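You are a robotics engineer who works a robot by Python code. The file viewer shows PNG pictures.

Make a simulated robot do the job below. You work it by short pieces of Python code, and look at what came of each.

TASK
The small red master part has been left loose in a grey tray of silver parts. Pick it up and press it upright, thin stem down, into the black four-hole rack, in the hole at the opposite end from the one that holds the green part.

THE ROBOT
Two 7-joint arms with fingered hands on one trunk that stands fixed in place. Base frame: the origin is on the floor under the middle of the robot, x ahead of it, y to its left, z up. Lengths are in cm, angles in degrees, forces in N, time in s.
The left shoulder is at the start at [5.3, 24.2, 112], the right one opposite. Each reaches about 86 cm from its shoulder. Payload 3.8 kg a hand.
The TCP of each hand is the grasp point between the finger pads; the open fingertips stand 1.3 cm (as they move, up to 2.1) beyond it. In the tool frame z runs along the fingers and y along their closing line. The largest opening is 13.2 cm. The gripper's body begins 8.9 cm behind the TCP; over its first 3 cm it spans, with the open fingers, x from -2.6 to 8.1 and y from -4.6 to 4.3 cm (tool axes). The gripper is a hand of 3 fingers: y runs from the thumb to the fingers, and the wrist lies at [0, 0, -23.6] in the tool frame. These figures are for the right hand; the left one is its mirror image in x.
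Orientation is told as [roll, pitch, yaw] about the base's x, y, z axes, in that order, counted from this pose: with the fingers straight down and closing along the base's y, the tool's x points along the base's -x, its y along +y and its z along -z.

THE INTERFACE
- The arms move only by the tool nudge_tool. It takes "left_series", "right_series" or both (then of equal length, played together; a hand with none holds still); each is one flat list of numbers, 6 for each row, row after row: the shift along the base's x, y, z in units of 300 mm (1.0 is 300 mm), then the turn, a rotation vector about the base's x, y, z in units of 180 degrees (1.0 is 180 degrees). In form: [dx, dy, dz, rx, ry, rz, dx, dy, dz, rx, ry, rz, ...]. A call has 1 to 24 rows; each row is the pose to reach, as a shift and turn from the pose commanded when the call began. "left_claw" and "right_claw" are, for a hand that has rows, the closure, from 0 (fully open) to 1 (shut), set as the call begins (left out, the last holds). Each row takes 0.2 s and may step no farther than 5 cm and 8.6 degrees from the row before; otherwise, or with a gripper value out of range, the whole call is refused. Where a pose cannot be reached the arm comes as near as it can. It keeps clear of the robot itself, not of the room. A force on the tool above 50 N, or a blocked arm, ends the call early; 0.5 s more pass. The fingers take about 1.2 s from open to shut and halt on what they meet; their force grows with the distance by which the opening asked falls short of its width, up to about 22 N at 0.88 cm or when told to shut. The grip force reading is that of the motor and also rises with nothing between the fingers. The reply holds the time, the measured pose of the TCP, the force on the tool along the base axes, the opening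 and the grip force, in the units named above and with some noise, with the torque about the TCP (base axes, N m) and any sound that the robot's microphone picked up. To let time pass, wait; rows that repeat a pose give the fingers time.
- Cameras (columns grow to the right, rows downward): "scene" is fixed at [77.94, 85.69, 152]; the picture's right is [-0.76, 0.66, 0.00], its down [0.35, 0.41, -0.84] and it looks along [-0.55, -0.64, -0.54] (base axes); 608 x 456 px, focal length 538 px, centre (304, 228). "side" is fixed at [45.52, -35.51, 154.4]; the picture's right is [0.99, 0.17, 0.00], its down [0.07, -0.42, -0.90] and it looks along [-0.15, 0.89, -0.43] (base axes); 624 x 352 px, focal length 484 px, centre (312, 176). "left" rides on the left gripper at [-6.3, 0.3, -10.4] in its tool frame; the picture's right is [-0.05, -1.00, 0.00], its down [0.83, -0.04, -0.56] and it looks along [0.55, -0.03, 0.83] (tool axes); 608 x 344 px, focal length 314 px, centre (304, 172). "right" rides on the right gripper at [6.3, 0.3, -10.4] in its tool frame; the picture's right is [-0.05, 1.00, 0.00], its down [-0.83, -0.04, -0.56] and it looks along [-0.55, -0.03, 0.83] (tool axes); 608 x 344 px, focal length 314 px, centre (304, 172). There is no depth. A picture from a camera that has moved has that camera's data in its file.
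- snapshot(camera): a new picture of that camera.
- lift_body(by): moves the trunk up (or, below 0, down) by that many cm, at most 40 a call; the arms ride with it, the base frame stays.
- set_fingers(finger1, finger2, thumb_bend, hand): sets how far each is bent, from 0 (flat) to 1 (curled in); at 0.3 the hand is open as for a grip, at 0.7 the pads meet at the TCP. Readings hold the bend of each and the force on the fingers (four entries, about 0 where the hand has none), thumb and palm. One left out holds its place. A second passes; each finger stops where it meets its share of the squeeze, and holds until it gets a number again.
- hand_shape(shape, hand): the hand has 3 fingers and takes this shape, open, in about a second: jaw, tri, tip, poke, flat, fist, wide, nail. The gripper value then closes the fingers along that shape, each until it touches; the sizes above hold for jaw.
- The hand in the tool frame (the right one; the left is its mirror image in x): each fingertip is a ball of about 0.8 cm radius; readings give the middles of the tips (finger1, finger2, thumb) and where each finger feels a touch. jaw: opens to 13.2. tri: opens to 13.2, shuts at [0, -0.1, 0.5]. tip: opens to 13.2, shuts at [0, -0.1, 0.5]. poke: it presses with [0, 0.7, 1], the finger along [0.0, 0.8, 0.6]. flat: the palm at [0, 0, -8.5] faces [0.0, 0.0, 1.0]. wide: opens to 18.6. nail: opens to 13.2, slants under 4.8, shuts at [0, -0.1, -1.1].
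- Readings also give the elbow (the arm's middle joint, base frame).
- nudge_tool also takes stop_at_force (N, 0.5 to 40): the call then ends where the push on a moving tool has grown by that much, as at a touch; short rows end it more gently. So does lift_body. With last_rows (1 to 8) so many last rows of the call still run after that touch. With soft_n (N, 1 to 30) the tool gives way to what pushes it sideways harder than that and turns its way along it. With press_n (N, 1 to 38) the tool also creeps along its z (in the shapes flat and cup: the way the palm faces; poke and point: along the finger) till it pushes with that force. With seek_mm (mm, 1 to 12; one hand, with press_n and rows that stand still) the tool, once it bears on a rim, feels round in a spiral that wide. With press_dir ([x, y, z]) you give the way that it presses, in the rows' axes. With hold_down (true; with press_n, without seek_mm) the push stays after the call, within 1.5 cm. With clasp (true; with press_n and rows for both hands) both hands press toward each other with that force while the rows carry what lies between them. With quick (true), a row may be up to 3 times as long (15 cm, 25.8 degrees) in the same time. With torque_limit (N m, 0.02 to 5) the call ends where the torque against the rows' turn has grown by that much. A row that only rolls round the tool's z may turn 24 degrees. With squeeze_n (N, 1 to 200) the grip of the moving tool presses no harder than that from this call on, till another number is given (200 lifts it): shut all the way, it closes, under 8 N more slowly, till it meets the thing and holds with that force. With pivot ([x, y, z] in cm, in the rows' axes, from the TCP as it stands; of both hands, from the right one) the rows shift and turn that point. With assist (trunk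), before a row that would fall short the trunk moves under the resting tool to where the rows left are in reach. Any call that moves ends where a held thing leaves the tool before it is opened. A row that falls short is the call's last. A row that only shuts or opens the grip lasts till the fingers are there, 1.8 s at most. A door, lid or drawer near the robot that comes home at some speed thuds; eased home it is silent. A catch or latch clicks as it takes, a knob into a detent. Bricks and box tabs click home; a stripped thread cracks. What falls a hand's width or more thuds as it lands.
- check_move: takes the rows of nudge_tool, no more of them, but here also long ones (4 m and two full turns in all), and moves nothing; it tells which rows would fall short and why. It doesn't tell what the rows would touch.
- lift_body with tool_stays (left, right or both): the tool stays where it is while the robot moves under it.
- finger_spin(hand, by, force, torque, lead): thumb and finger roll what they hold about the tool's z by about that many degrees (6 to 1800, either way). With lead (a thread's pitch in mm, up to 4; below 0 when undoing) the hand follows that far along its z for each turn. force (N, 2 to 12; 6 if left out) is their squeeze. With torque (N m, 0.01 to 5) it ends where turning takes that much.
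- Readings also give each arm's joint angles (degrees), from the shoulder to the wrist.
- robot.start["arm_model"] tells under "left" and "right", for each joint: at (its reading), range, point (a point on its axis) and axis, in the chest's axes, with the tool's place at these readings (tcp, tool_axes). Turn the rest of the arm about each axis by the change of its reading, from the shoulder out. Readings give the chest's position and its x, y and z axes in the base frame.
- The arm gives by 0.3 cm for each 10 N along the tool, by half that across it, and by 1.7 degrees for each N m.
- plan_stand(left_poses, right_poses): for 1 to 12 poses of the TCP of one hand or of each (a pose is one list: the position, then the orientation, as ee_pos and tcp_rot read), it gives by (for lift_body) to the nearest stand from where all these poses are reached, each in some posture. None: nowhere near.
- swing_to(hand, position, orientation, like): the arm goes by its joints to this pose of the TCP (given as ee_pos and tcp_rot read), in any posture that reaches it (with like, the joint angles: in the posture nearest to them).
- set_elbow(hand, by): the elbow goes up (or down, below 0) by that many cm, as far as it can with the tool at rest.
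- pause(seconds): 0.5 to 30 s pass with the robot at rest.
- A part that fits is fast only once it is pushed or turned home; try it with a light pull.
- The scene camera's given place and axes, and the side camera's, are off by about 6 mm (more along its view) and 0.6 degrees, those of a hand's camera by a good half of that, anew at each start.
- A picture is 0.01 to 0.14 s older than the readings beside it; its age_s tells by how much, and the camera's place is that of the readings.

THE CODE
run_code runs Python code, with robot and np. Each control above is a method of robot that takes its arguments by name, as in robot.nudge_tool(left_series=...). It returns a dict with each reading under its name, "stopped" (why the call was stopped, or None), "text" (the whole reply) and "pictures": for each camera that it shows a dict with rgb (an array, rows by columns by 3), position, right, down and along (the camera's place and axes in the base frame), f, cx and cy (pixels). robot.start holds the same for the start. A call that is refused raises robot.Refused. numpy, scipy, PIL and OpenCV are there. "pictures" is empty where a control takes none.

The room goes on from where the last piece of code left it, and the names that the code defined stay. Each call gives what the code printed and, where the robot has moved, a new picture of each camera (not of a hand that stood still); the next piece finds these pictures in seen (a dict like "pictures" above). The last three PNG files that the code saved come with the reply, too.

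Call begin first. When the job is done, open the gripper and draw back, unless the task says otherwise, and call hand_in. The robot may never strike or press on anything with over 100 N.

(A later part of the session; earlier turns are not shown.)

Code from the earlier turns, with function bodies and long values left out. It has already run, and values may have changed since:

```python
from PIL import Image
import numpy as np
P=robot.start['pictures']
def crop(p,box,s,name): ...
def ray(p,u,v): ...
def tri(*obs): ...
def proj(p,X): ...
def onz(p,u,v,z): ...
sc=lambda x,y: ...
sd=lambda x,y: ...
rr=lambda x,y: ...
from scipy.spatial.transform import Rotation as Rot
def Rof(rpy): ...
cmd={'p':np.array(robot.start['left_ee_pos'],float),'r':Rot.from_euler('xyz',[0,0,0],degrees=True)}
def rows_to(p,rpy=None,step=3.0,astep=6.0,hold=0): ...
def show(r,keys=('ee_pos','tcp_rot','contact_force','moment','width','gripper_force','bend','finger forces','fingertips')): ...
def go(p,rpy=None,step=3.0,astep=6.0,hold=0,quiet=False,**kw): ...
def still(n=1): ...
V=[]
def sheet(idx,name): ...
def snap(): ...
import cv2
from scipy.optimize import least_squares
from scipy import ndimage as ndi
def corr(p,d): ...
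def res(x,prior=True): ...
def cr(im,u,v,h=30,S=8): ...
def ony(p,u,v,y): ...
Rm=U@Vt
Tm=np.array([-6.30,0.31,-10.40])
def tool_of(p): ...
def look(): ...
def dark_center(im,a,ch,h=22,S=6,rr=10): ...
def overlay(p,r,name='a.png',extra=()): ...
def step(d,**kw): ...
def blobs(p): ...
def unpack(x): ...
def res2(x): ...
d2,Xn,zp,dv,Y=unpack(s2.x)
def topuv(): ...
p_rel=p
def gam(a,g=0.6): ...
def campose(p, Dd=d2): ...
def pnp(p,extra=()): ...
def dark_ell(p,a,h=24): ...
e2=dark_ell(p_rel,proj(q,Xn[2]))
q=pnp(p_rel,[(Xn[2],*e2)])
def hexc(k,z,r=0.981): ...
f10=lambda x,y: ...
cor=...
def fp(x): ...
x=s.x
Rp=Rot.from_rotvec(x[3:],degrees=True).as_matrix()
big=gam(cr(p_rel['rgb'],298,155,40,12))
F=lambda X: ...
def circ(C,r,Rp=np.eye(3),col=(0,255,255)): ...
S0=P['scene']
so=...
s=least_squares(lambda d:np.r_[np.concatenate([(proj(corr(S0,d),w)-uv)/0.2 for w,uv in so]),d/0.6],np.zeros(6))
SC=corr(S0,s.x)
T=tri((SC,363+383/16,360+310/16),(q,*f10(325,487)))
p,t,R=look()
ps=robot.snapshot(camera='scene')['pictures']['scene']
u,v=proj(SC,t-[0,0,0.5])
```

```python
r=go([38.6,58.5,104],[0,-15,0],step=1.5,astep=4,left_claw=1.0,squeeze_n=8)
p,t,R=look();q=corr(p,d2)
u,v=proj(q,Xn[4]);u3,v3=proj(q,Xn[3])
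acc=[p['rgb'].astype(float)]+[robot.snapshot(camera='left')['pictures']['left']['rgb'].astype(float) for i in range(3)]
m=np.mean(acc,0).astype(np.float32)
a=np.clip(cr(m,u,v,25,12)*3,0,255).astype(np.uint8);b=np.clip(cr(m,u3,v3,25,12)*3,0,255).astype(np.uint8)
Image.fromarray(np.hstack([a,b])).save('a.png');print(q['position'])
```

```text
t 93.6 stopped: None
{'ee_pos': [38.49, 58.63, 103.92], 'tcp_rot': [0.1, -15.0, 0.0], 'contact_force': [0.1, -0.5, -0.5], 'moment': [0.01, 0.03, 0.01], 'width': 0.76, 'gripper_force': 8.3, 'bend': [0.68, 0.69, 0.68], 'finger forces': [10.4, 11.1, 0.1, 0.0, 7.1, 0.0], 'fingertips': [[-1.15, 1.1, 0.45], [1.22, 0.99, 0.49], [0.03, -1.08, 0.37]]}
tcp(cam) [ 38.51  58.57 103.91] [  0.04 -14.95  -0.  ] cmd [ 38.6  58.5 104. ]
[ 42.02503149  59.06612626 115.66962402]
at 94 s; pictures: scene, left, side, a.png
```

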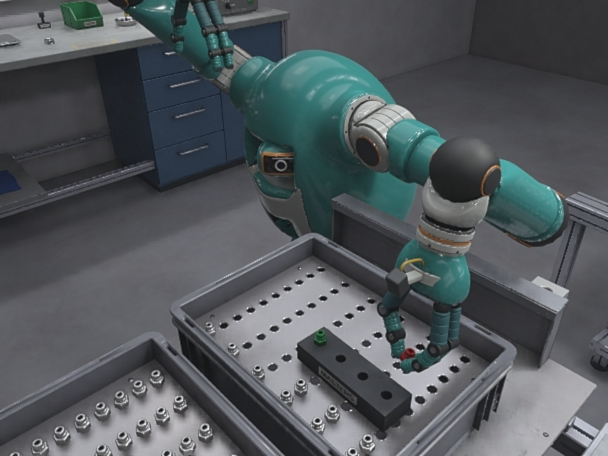

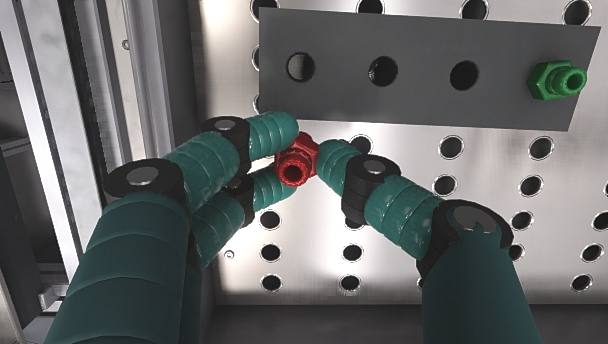

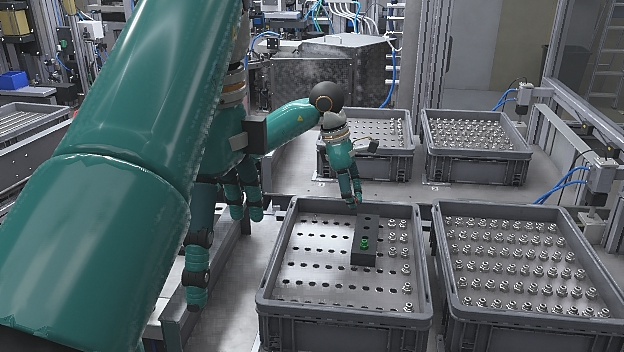

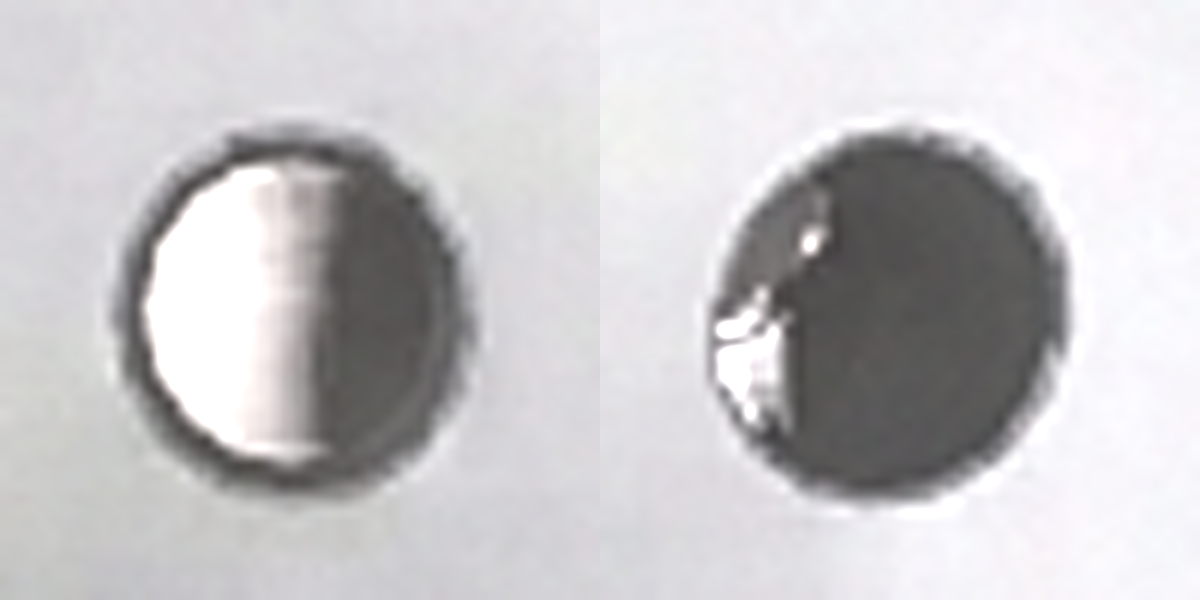

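```python
r=go([42.0,58.45,104.3],[4.4,-5,0],step=1.5,astep=4,hold=1)
def getq(p,quiet=False):
    q=corr(p,d2);ex=[]
    for j in (2,3):
        uv=proj(q,Xn[j])
        if j==2 or uv[1]<125: ex.append((Xn[j],*dark_ell(p,uv)))
    return pnp(p,ex)
p,t,R=look();q=getq(p)
ps=robot.snapshot(camera='scene')['pictures']['scene']
b,_=topuv();print(b)
u,v=proj(SC,t+[0,0.4,1]);print(int(u),int(v))
acc=np.mean([p['rgb'].astype(float)]+[robot.snapshot(camera='left')['pictures']['left']['rgb'].astype(float) for i in range(3)],0).astype(np.uint8)
Image.fromarray(np.hstack([gam(cr(acc,298,160,35,10)),gam(cr(ps['rgb'],u,v,25,14))])).save('a.png')
```

```text
t 95.4 stopped: None
{'ee_pos': [41.74, 58.64, 104.31], 'tcp_rot': [4.5, -5.3, 0.0], 'contact_force': [0.6, -0.3, 0.1], 'moment': [0.02, 0.0, -0.02], 'width': 0.72, 'gripper_force': 8.1, 'bend': [0.68, 0.69, 0.68], 'finger forces': [10.2, 10.3, 0.1, 0.0, 6.7, 0.0], 'fingertips': [[-1.15, 1.1, 0.45], [1.22, 0.99, 0.49], [0.0, -1.1, 0.39]]}
tcp(cam) [ 41.72  58.51 104.37] [ 4.39 -5.4  -0.03] cmd [ 42.    58.45 104.3 ]
pnp 12 [ 0.04 -0.1   0.02 -0.08  0.   -0.11] 0.1
(np.float64(293.6), np.float64(173.5), 219)
392 361
at 96 s; pictures: scene, left, side, a.png
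```

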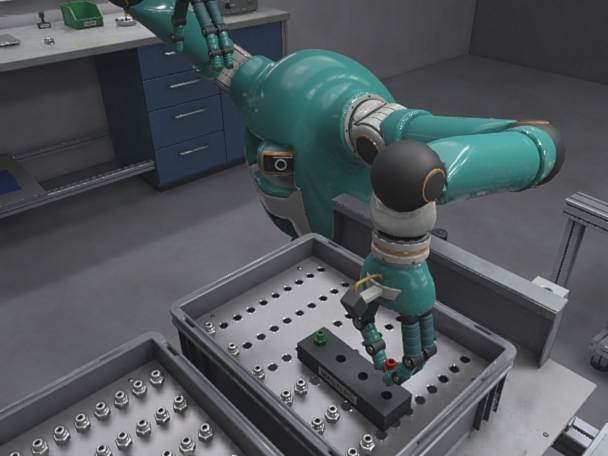

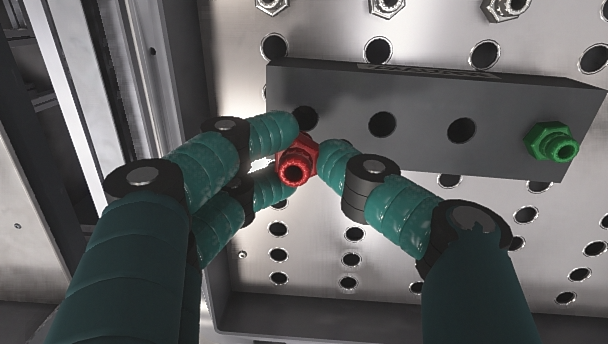

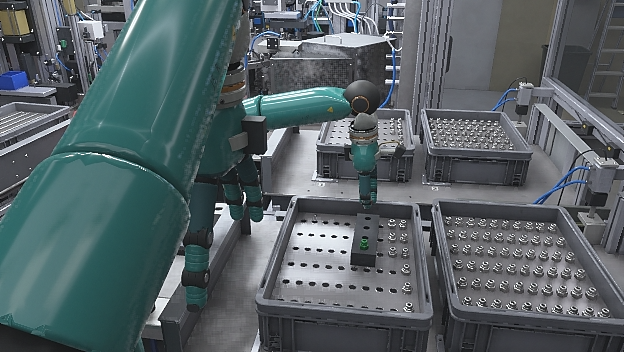

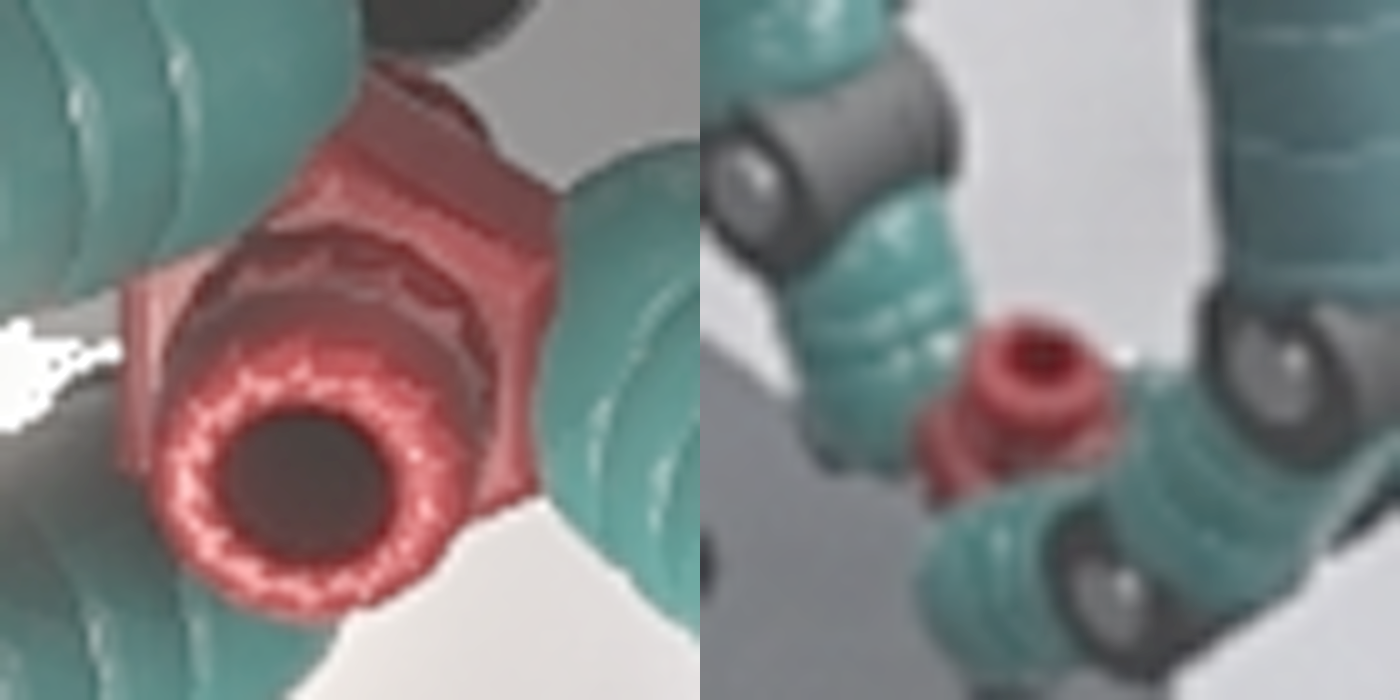

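```python
T=tri((SC,392-25+(1038-700)/14,361-25+357/14),(q,293.6+.08,173.5+.08));print(T)
top=T[0]
edge=[f10(372,62),f10(400,63),f10(440,81),f10(470,110),f10(490,142)]
def tipfit(q,top,edge,L=2.95,rs=0.53):
    def f(a):
        Rp=Rot.from_rotvec([a[0],a[1],0],degrees=True).as_matrix()
        C=np.array([proj(q,top+Rp@[rs*np.cos(t),rs*np.sin(t),-L]) for t in np.linspace(-2,2,400)])
        cc=proj(q,top+Rp@[0,0,-L]);out=[]
        for e in edge:
            j=np.linalg.norm(C-e,axis=1).argmin();out.append(np.linalg.norm(e-cc)-np.linalg.norm(C[j]-cc))
        return out
    best=min(((np.sum(np.square(f([a,b]))),a,b) for a in np.arange(-6,6.1,1) for b in np.arange(-6,6.1,1)))
    s=least_squares(f,best[1:],diff_step=None,x_scale=1,method='lm');Rp=Rot.from_rotvec([s.x[0],s.x[1],0],degrees=True).as_matrix()
    return s.x,top+Rp@[0,0,-L],np.round(s.fun,2)
a,tip,e=tipfit(q,top,edge);print(a,tip,e)
def toc(q,X): return np.array([q['right'],q['down'],q['along']])@(X-q['position'])
def fromc(q,c): return q['position']+np.array([q['right'],q['down'],q['along']]).T@c
tip_c=toc(q,tip);top_c=toc(q,top)
```

```text
(array([ 41.81,  58.86, 105.48]), [0.01, 0.01])
[-0.57045351  0.79779483] [ 41.76892577  58.83063037 102.53043218] [-0.08  0.14  0.   -0.14  0.08]
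at 96 s; pictures: none, as the robot has not moved
```

```python
HOLE=Xn[4].copy()
import io,contextlib
def state():
    robot.pause(seconds=0.5)
    b,p=topuv()
    with contextlib.redirect_stdout(io.StringIO()): q=getq(p)
    return fromc(q,tip_c),b,p,q
def rel(d,step=0.5,hold=1,**kw):
    c0=cmd['p'].copy();r=go(c0+d,step=step,hold=hold,quiet=True,**kw)
    return r
def probe(dx,dy,F=2.0,depth=0.55):
    for k in range(3):
        tp,b,p,q=state();e=HOLE+[dx,dy,0.5]-tp
        if np.abs(e[:2]).max()<0.035 and abs(e[2])<0.15: break
        rel([e[0],e[1],e[2]+0.3]);rel([0,0,-0.3],step=0.15)
    tp0=state()[0]
    r=rel([0,0,-(tp0[2]-HOLE[2])-depth],step=0.08,hold=0,stop_at_force=F)
    r2=robot.pause(seconds=0.6)
    tp,b,p,q=state()
    print('aim',dx,dy,'start',np.round(tp0-HOLE,2),'end',np.round(tp-HOLE,2),'stopped',bool(r['stopped']),'F',r2['left_mean force'],b)
    return r,tp,p
r,tp,p=probe(1.3,0,depth=0.3);rel([0,0,0.6])
r,tp,p=probe(0,0)
Image.fromarray(gam(cr(p['rgb'],298,150,40,10))).save('a.png')
```

```text
aim 1.3 0 start [ 1.35 -0.08  0.45] end [1.32 0.04 0.14] stopped True F [0.01, -0.18, 0.5] (np.float64(294.9), np.float64(174.6), 224)
aim 0 0 start [-0.03 -0.02  0.47] end [-0.01 -0.   -0.28] stopped True F [-0.3, -0.13, 0.36] (np.float64(294.7), np.float64(173.9), 222)
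at 117 s; pictures: scene, left, side, a.png
```

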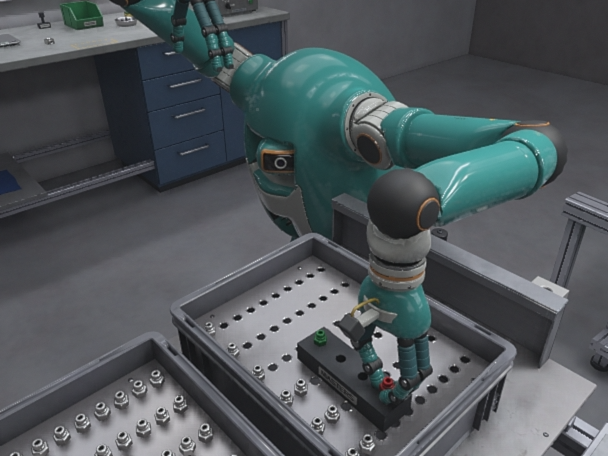

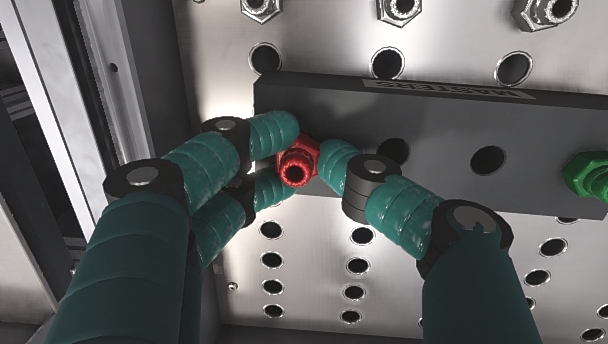

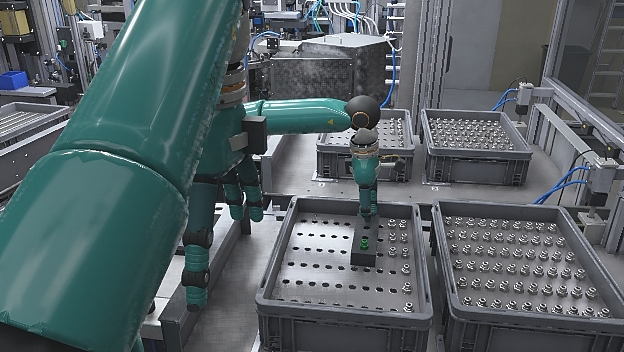

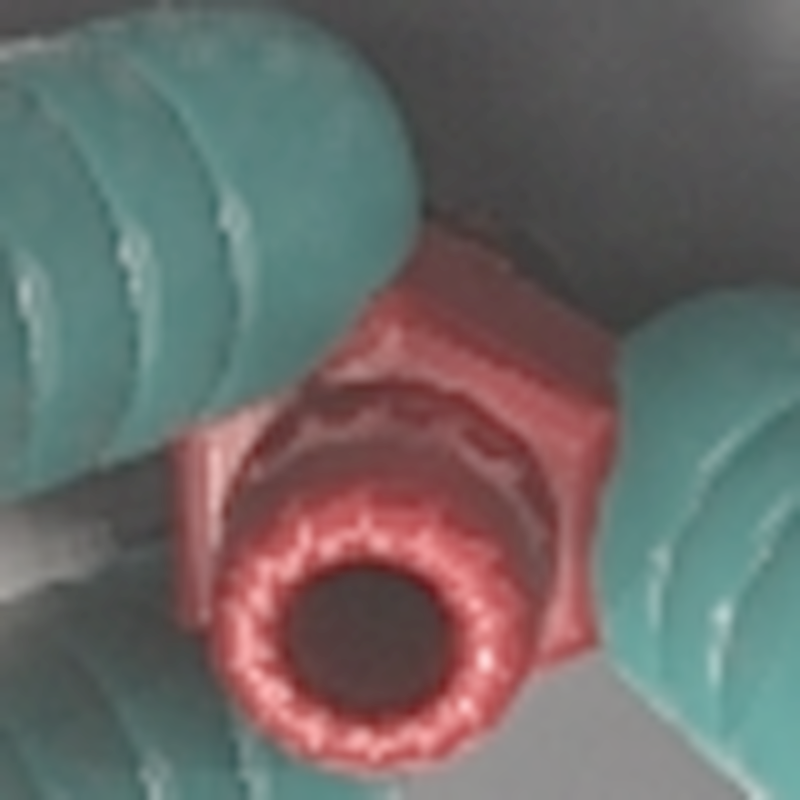

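```python
for i in range(3):
    r=step([0,0,-0.1]);tp,b,p,q=state();print('    tip',np.round(tp-HOLE,2),b)
    if r['left_mean force'][2]>4: break
t,R=tool_of(p)
print([np.round(t+R@np.array(f),2) for f in r['left_fingertips']])
Image.fromarray(gam(cr(p['rgb'],298,150,60,8))).save('a.png')
```

```text
[ 41.98  58.58 101.18] [41.98, 58.58, 101.28] F [-0.11, 0.4, 0.68] w 0.74 [9.4, 10.3, 0.0, 0.0, 7.9, 0.0] [[-0.6, 0.77, 0.48], [0.65, 0.64, 0.47], [0.04, -0.57, 0.56]] []
    tip [-0.01  0.   -0.28] (np.float64(294.8), np.float64(173.9), 215)
[ 41.98  58.58 101.08] [41.99, 58.54, 101.25] F [-0.53, 0.27, 3.42] w 0.76 [9.8, 10.8, 0.0, 0.0, 12.6, 0.0] [[-0.73, 0.93, 0.47], [0.7, 0.78, 0.52], [0.18, -0.78, 0.7]] []
    tip [-0.01 -0.04 -0.31] (np.float64(293.7), np.float64(173.9), 222)
[ 41.98  58.58 100.98] [41.99, 58.54, 101.25] F [-0.59, 0.32, 3.76] w 0.76 [9.7, 10.7, 0.0, 0.1, 12.2, 0.0] [[-0.72, 0.88, 0.46], [0.7, 0.78, 0.53], [0.25, -0.84, 0.64]] []
    tip [-0.01 -0.04 -0.31] (np.float64(293.8), np.float64(173.9), 213)
[array([ 43.08,  59.68, 100.99]), array([ 40.75,  59.57, 100.62]), array([ 41.9 ,  57.5 , 100.88])]
at 120 s; pictures: scene, side, a.png
```

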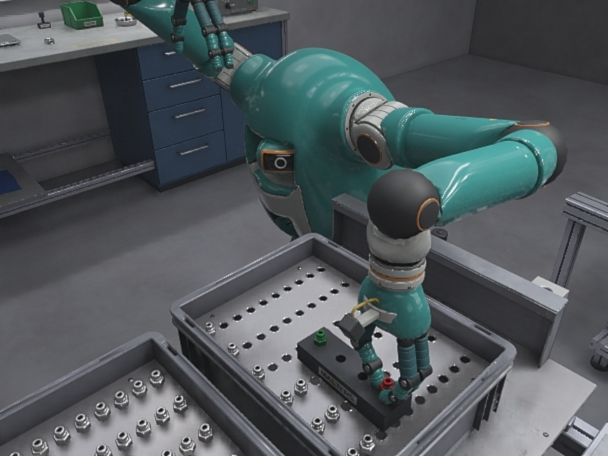

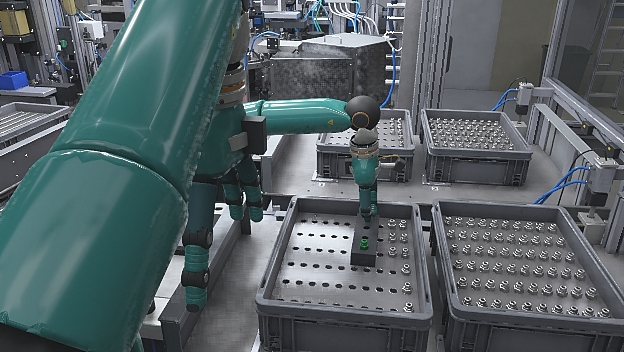

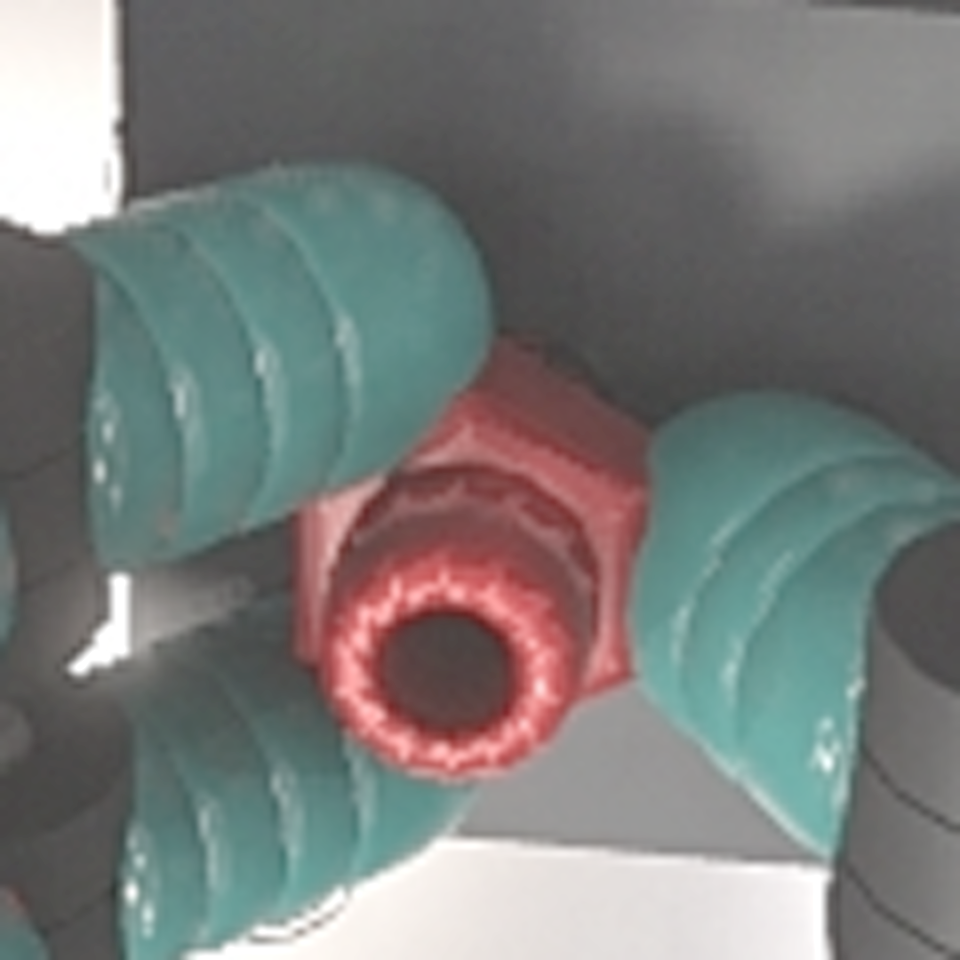

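```python
r=step([0,0,0.25])
for sq in (4,2,1):
    r=step([0,0,0],left_claw=1.0,squeeze_n=sq);r=robot.pause(seconds=1.5);print(r['left_finger forces'],r['left_width'],r.get('left_touch'))
    tp,b,p,q=state();print('    tip',np.round(tp-HOLE,2),b)
Image.fromarray(gam(cr(p['rgb'],298,150,60,8))).save('a.png')
```

```text
[ 41.98  58.58 101.23] [41.98, 58.55, 101.27] F [0.49, 0.18, 0.2] w 0.74 [9.4, 10.4, 0.1, 0.0, 8.1, 0.1] [[-0.65, 0.88, 0.42], [0.68, 0.74, 0.48], [0.1, -0.57, 0.56]] []
[ 41.98  58.58 101.23] [41.98, 58.55, 101.31] F [-0.07, 0.18, 1.31] w 0.77 [8.0, 8.2, 0.0, 0.1, 6.3, 0.0] [[-0.76, 0.72, 0.38], [0.62, 0.81, 0.54], [0.24, -0.78, 0.72]] []
[7.7, 8.0, 0.1, 0.0, 6.1, 0.0] 0.77 [[-0.66, 0.9, 0.36], [0.76, 0.79, 0.47], [0.25, -0.81, 0.79]]
    tip [-0.02 -0.04 -0.25] (np.float64(296.0), np.float64(174.2), 222)
[ 41.98  58.58 101.23] [41.98, 58.54, 101.29] F [0.1, 0.26, 1.75] w 0.79 [6.6, 6.7, 0.0, 0.0, 4.5, 0.0] [[-0.69, 0.91, 0.4], [0.75, 0.75, 0.47], [0.32, -0.95, 0.9]] []
[5.5, 5.7, 0.0, 0.1, 4.4, 0.0] 0.75 [[-0.71, 0.9, 0.45], [0.73, 0.87, 0.56], [0.25, -0.98, 0.86]]
    tip [-0.02 -0.03 -0.25] (np.float64(294.5), np.float64(173.2), 227)
[ 41.98  58.58 101.23] [41.98, 58.54, 101.31] F [0.05, 0.86, 1.77] w 0.74 [5.2, 5.1, 0.0, 0.0, 4.0, 0.0] [[-0.76, 0.94, 0.5], [0.64, 0.96, 0.49], [0.27, -0.97, 0.84]] []
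[5.1, 5.1, 0.1, 0.0, 4.1, 0.0] 0.75 [[-0.76, 0.94, 0.61], [0.6, 0.9, 0.52], [0.34, -0.98, 0.9]]
    tip [-0.02 -0.03 -0.25] (np.float64(294.0), np.float64(174.3), 208)
at 130 s; pictures: scene, side, a.png
```

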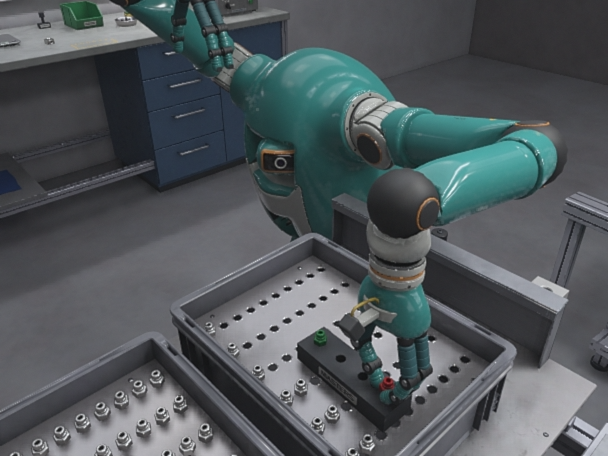

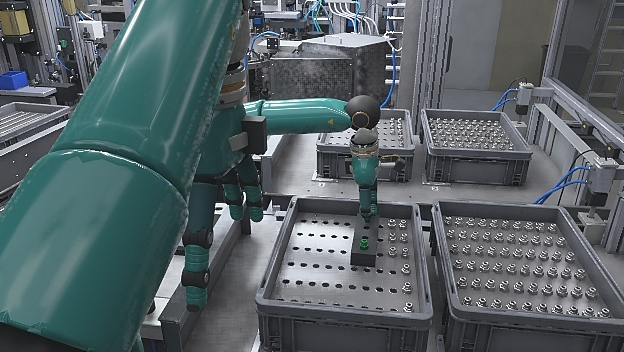

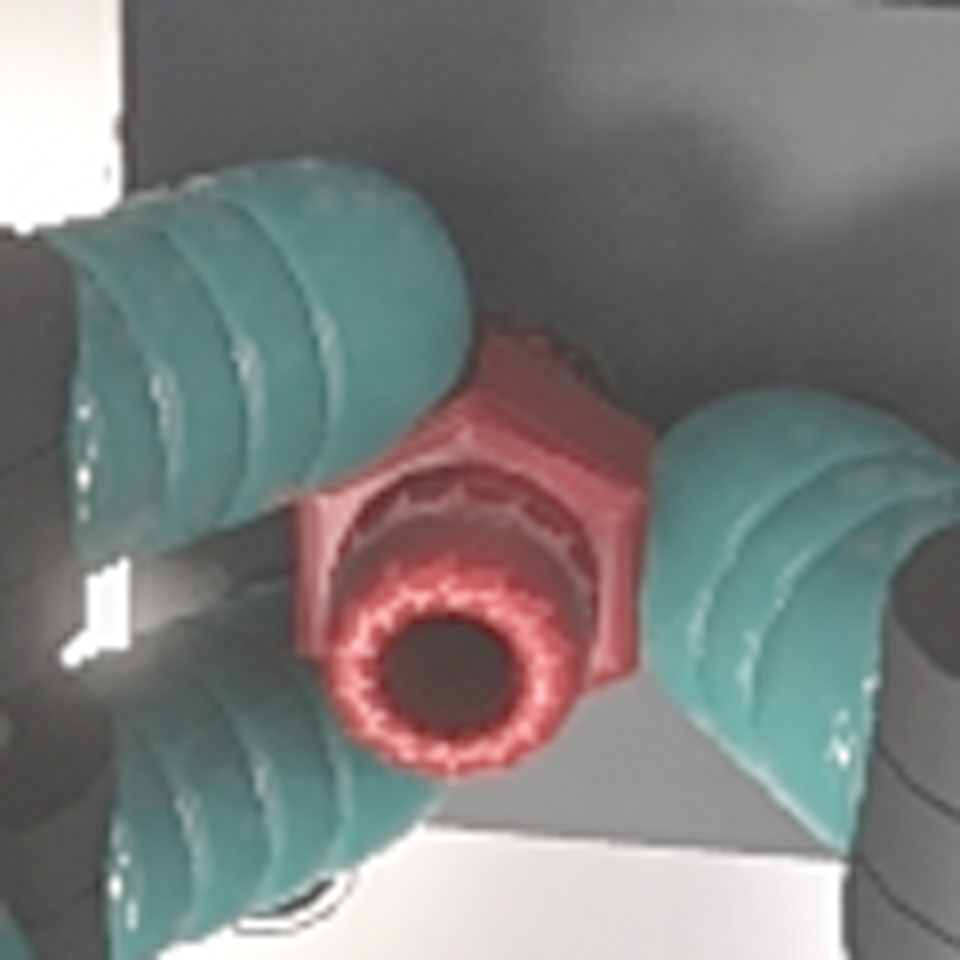

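```python
r=step([0,0,0.1],left_claw=0.87);r=robot.pause(seconds=1.0);print(r['left_finger forces'],r['left_width'],r.get('left_touch'),r['left_fingertips'],r['left_mean force'])
tp,b,p,q=state();print('    tip',np.round(tp-HOLE,2),b)
ps=robot.snapshot(camera='scene')['pictures']['scene']
Image.fromarray(np.hstack([gam(cr(p['rgb'],298,155,50,7)),gam(cr(ps['rgb'],388,385,25,14))])).save('a.png')
```

```text
[ 41.98  58.58 101.33] [41.95, 58.53, 101.34] F [0.31, -0.11, -0.05] w 1.57 [0.1, 0.1, 0.1, 0.0, 0.0, 0.1] None []
[0.0, 0.1, 0.1, 0.0, 0.0, 0.1] 1.57 None [[-1.17, 1.72, 0.61], [1.17, 1.68, 0.6], [0.0, -1.8, 0.47]] [-0.11, 0.12, -0.08]
    tip [-0.01 -0.04 -0.17] (np.float64(297.0), np.float64(162.1), 186)
at 133 s; pictures: scene, left, side, a.png
```

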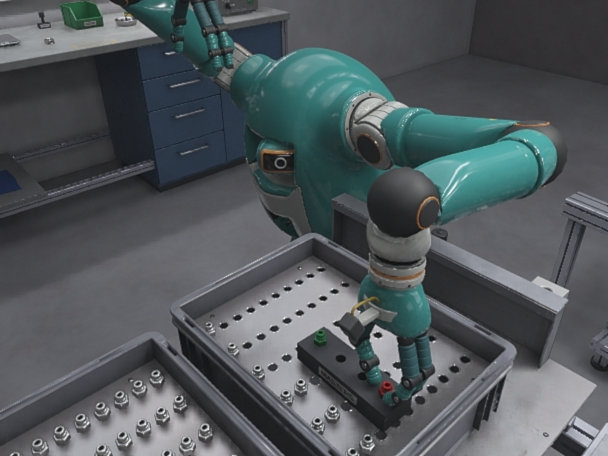

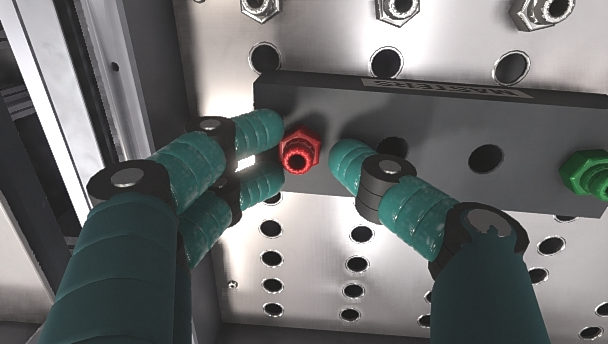

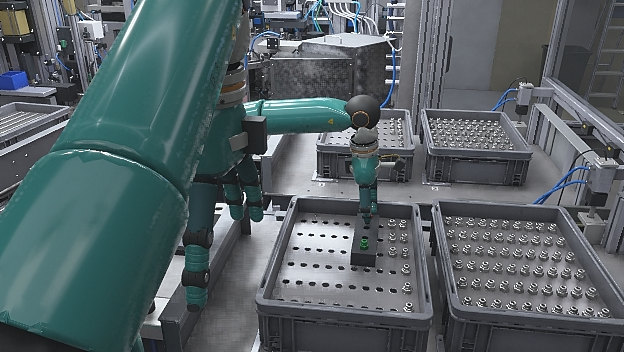

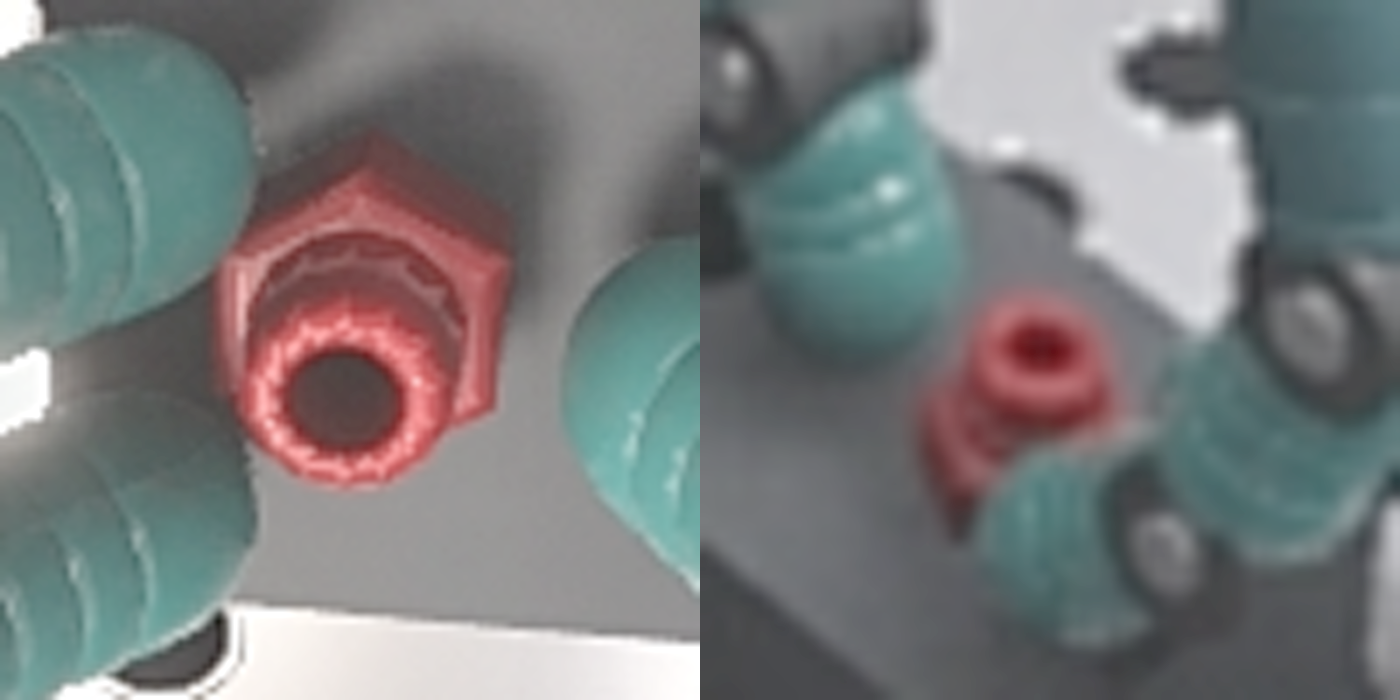

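```python
print('red top',tri((SC,363+(1038-700)/14,360+347/14),(q,b[0]+.08,b[1]+.08)),'green',Xn[1],'hole',HOLE)
r=step([0,0,0],left_claw=0.8)
r=go(cmd['p']+[0,0,3.2],step=0.5,quiet=True)
r=go([41.95,58.85,104.5],[0,0,0],astep=3,hold=1)
p,t,R=look();q=getq(p)
ps=robot.snapshot(camera='scene')['pictures']['scene'];pd=robot.snapshot(camera='side')['pictures']['side']
Image.fromarray(np.hstack([gam(cr(ps['rgb'],355,365,60,7)),gam(cr(pd['rgb'],366,230,35,12))])).save('a.png')
```

```text
red top (array([ 41.99,  58.79, 101.61]), [0.01, 0.01]) green [ 41.96271503  46.8263315  101.63724469] hole [41.95384303 58.84688057 99.75537093]
[ 41.98  58.58 101.33] [41.95, 58.53, 101.33] F [-0.36, -0.28, 0.11] w 2.41 [0.1, 0.0, 0.0, 0.0, 0.1, 0.0] None []
t 136.4 stopped: None
{'ee_pos': [41.83, 58.86, 104.51], 'tcp_rot': [-0.3, 0.0, 0.3], 'contact_force': [-0.6, -0.6, 0.0], 'moment': [0.01, 0.0, 0.0], 'width': 2.41, 'gripper_force': 0.1, 'bend': [0.62, 0.62, 0.62], 'finger forces': [0.1, 0.0, 0.0, 0.0, 0.0, 0.1], 'fingertips': [[-1.14, 2.17, 0.57], [1.19, 2.13, 0.6], [-0.05, -2.15, 0.4]]}
tcp(cam) [ 41.86  58.91 104.54] [-0.13 -0.03  0.3 ] cmd [ 41.95  58.85 104.5 ]
pnp 14 [ 0.16 -0.06  0.   -0.03 -0.05 -0.03] 0.11
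at 137 s; pictures: scene, left, side, a.png
```

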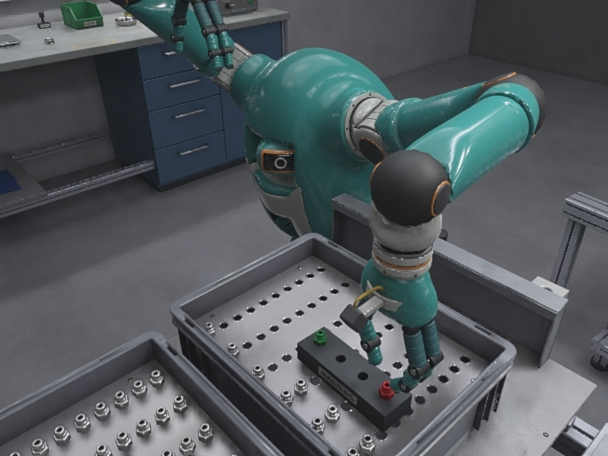

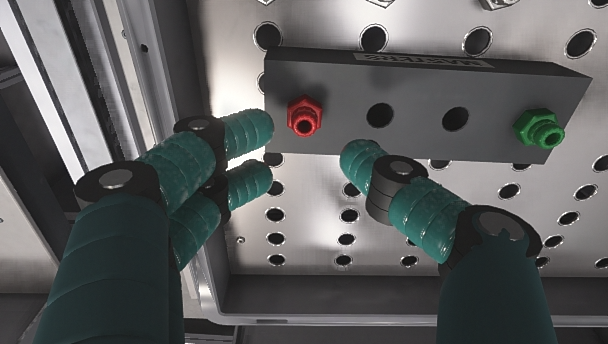

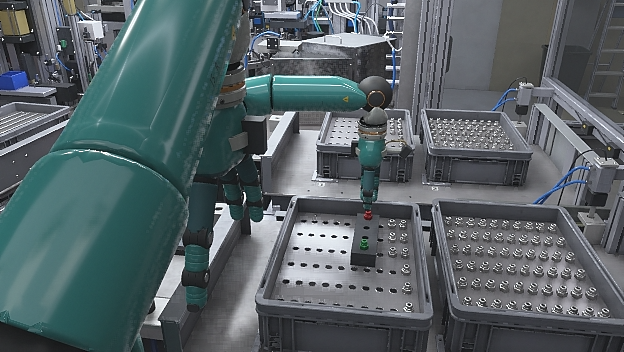

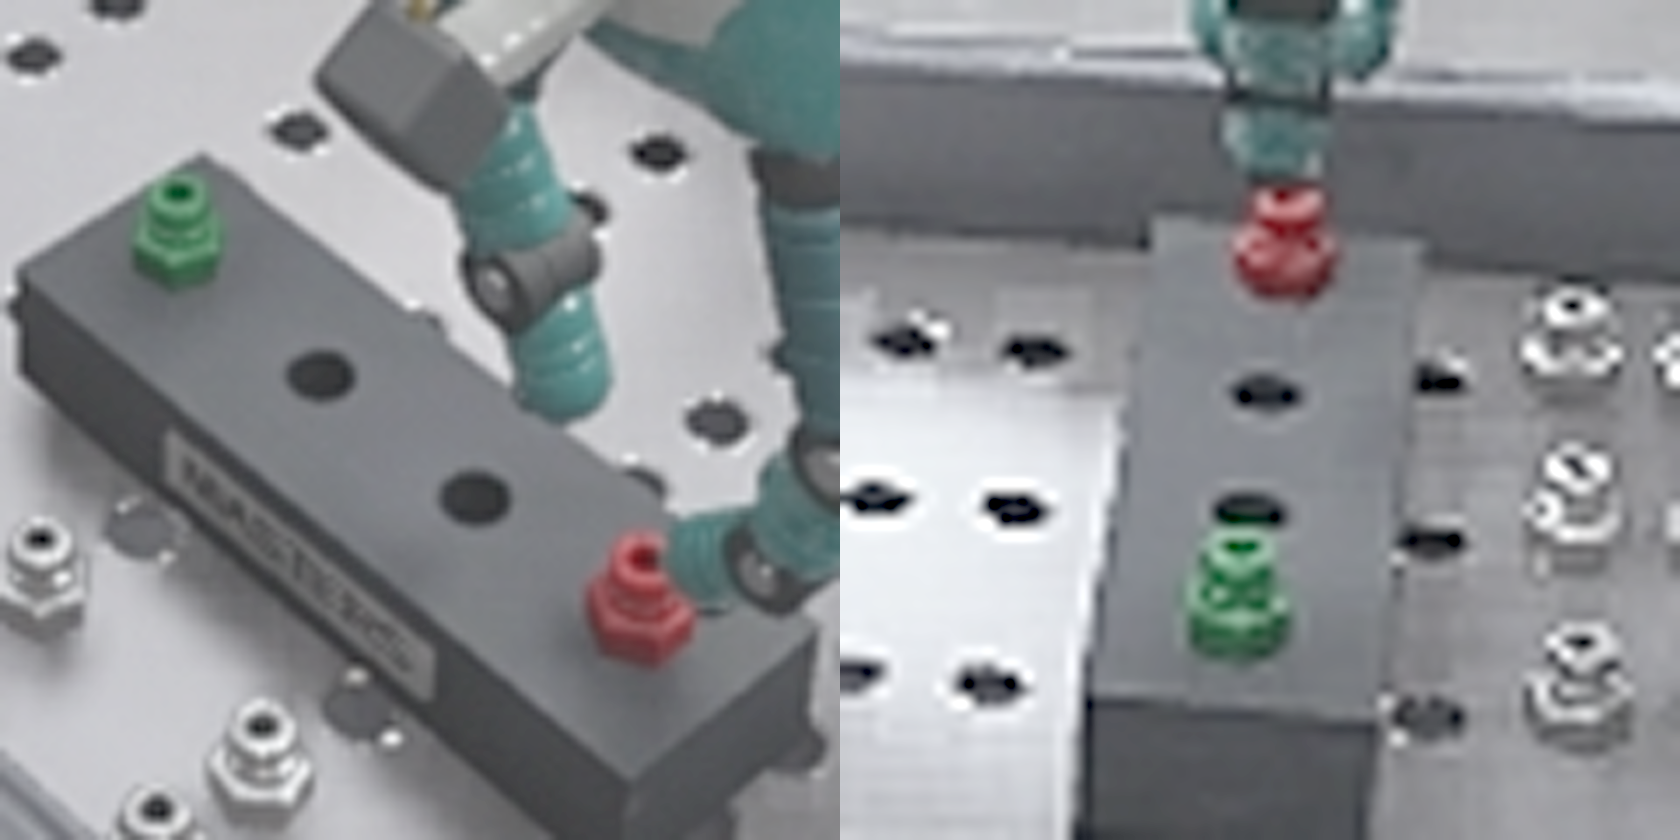

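```python
r=step([0,0,0],left_claw=0.97,squeeze_n=10);r=robot.pause(seconds=0.5);print(r['left_fingertips'],r['left_width'])
th=np.array(r['left_fingertips'][2])
def true_tool():
    robot.pause(seconds=0.5)
    p=robot.snapshot(camera='left')['pictures']['left']
    q=getq(p)
    Rc=np.array([q['right'],q['down'],q['along']]).T@Rot.from_rotvec(d2[3:],degrees=True).as_matrix().T
    pos=q['position']-Rc@d2[:3];R=Rc@Rm.T
    return pos-R@Tm,R,p,q
t,R,p,q=true_tool();print(t)
e=np.array([41.98,58.85,103.2])-(t+R@th);print(e)
rel([e[0],e[1],0]);rel([0,0,e[2]],step=0.3)
t,R,p,q=true_tool();print('thumb',t+R@th)
ps=robot.snapshot(camera='scene')['pictures']['scene']
Image.fromarray(np.hstack([gam(cr(p['rgb'],310,150,50,7)),gam(cr(ps['rgb'],388,380,25,14))])).save('a.png')
```

```text
[ 41.95  58.85 104.5 ] [41.85, 58.86, 104.53] F [-0.06, 0.12, 0.05] w 0.37 [0.1, 0.0, 0.0, 0.0, 0.0, 0.0] None []
[[-1.29, 1.02, 0.58], [1.19, 0.96, 0.5], [0.02, -1.07, 0.41]] 0.37
pnp 13 [ 0.16 -0.06 -0.   -0.03 -0.05 -0.03] 0.11
[ 41.90995907  58.76035371 104.508276  ]
[ 0.08431202  1.160257   -0.89963307]
pnp 12 [ 0.1  -0.06  0.06 -0.03  0.01 -0.13] 0.14
thumb [ 41.89496915  58.83032637 103.220183  ]
at 142 s; pictures: scene, left, side, a.png
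```

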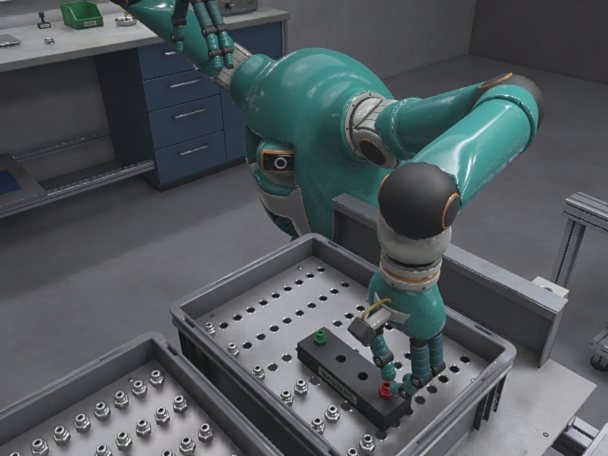

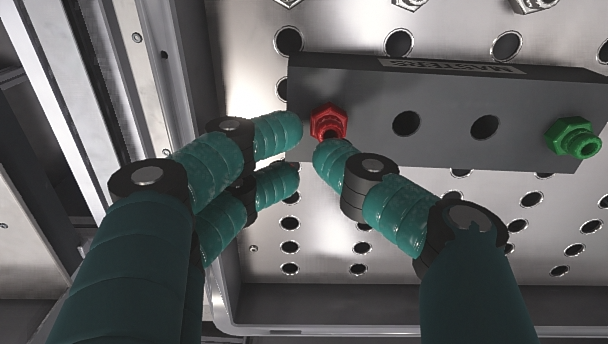

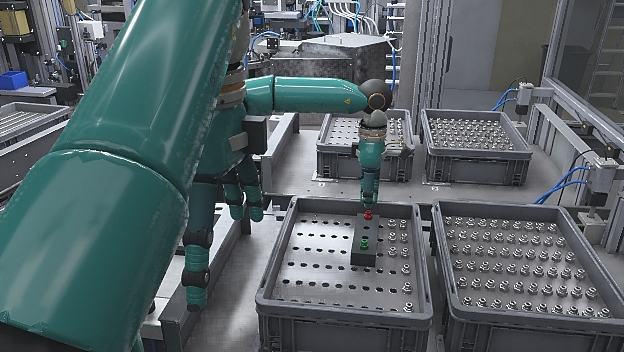

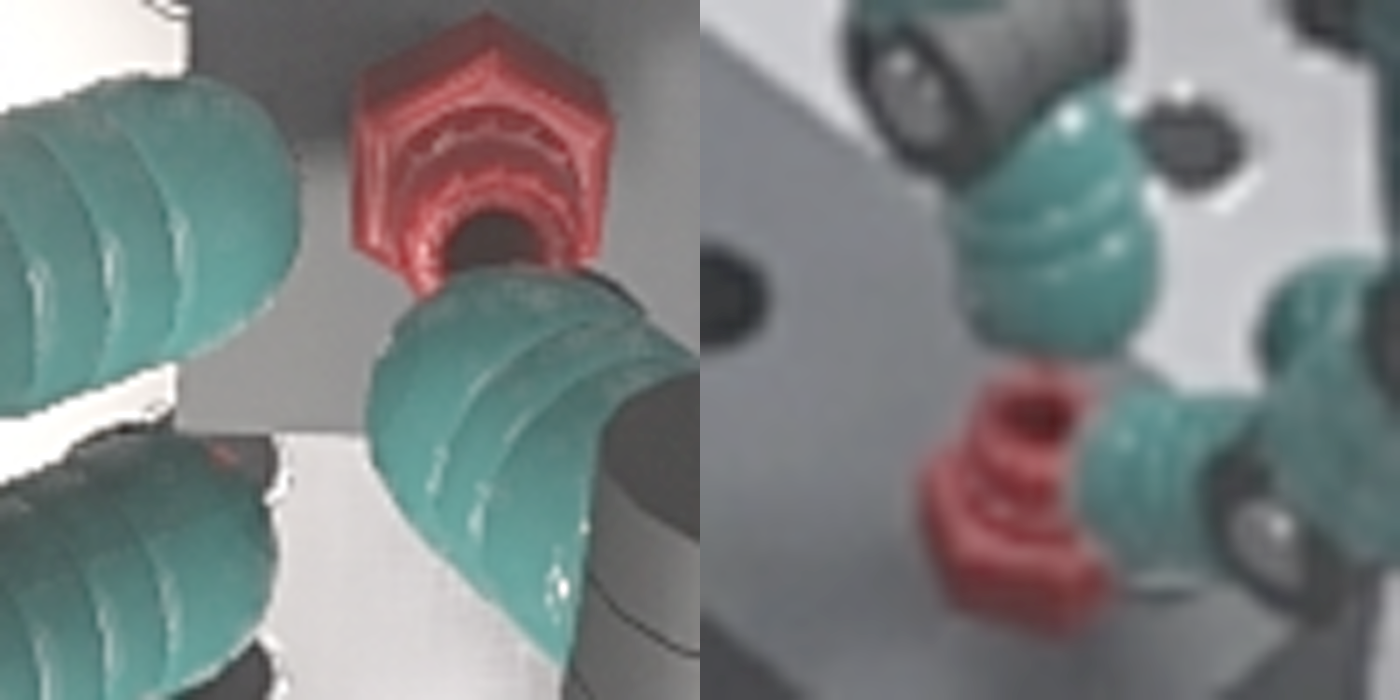

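```python
rel([0.08,0.18,0])
r=rel([0,0,-1.2],step=0.08,hold=0,stop_at_force=2);print(r['stopped'],r['left_ee_pos'],r.get('left_touch'))
for i in range(8):
    r=step([0,0,-0.13]);print('    ',r['left_fingertips'][2])
    if r['left_mean force'][2]>12: break
p=robot.snapshot(camera='left')['pictures']['left'];ps=robot.snapshot(camera='scene')['pictures']['scene']
Image.fromarray(np.hstack([gam(cr(p['rgb'],315,150,50,7)),gam(cr(ps['rgb'],388,380,25,14))])).save('a.png')
```

```text
stopped in row 10 (left hand): the force on the tool changed by as much as was asked; the commanded pose now lies on the row's line, as far along as the tool got [42.0, 60.19, 102.97] None
[ 42.    60.19 102.84] [42.0, 60.17, 102.95] F [-0.92, -0.12, 1.68] w 0.33 [0.0, 0.0, 0.1, 0.1, 2.1, 0.1] [None, None, [0.04, -1.27, 1.48]] []
     [0.02, -1.07, 0.41]
[ 42.    60.19 102.71] [41.99, 60.3, 102.96] F [-0.07, -0.73, 3.55] w 0.46 [0.1, 0.0, 0.0, 0.0, 3.6, 0.0] [None, None, [-0.1, -1.3, 1.5]] []
     [0.02, -1.07, 0.41]
[ 42.    60.19 102.58] [41.99, 60.25, 102.99] F [-0.09, -0.81, 5.98] w 0.34 [0.0, 0.0, 0.0, 0.0, 7.8, 0.0] [None, None, [0.02, -1.17, 1.47]] []
     [-0.05, -0.95, 0.4]
[ 42.    60.19 102.45] [42.0, 60.26, 102.96] F [-0.81, -0.63, 9.49] w 0.41 [0.0, 0.1, 0.0, 0.0, 10.1, 0.0] [None, None, [0.11, -1.22, 1.45]] []
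     [-0.02, -1.05, 0.48]
[ 42.    60.19 102.32] [42.08, 60.18, 102.93] F [-0.67, -0.37, 12.18] w 0.33 [0.0, 0.0, 0.0, 0.1, 12.2, 0.0] [None, None, [0.11, -1.17, 1.35]] []
     [0.0, -1.0, 0.42]
at 149 s; pictures: scene, left, side, a.png
```

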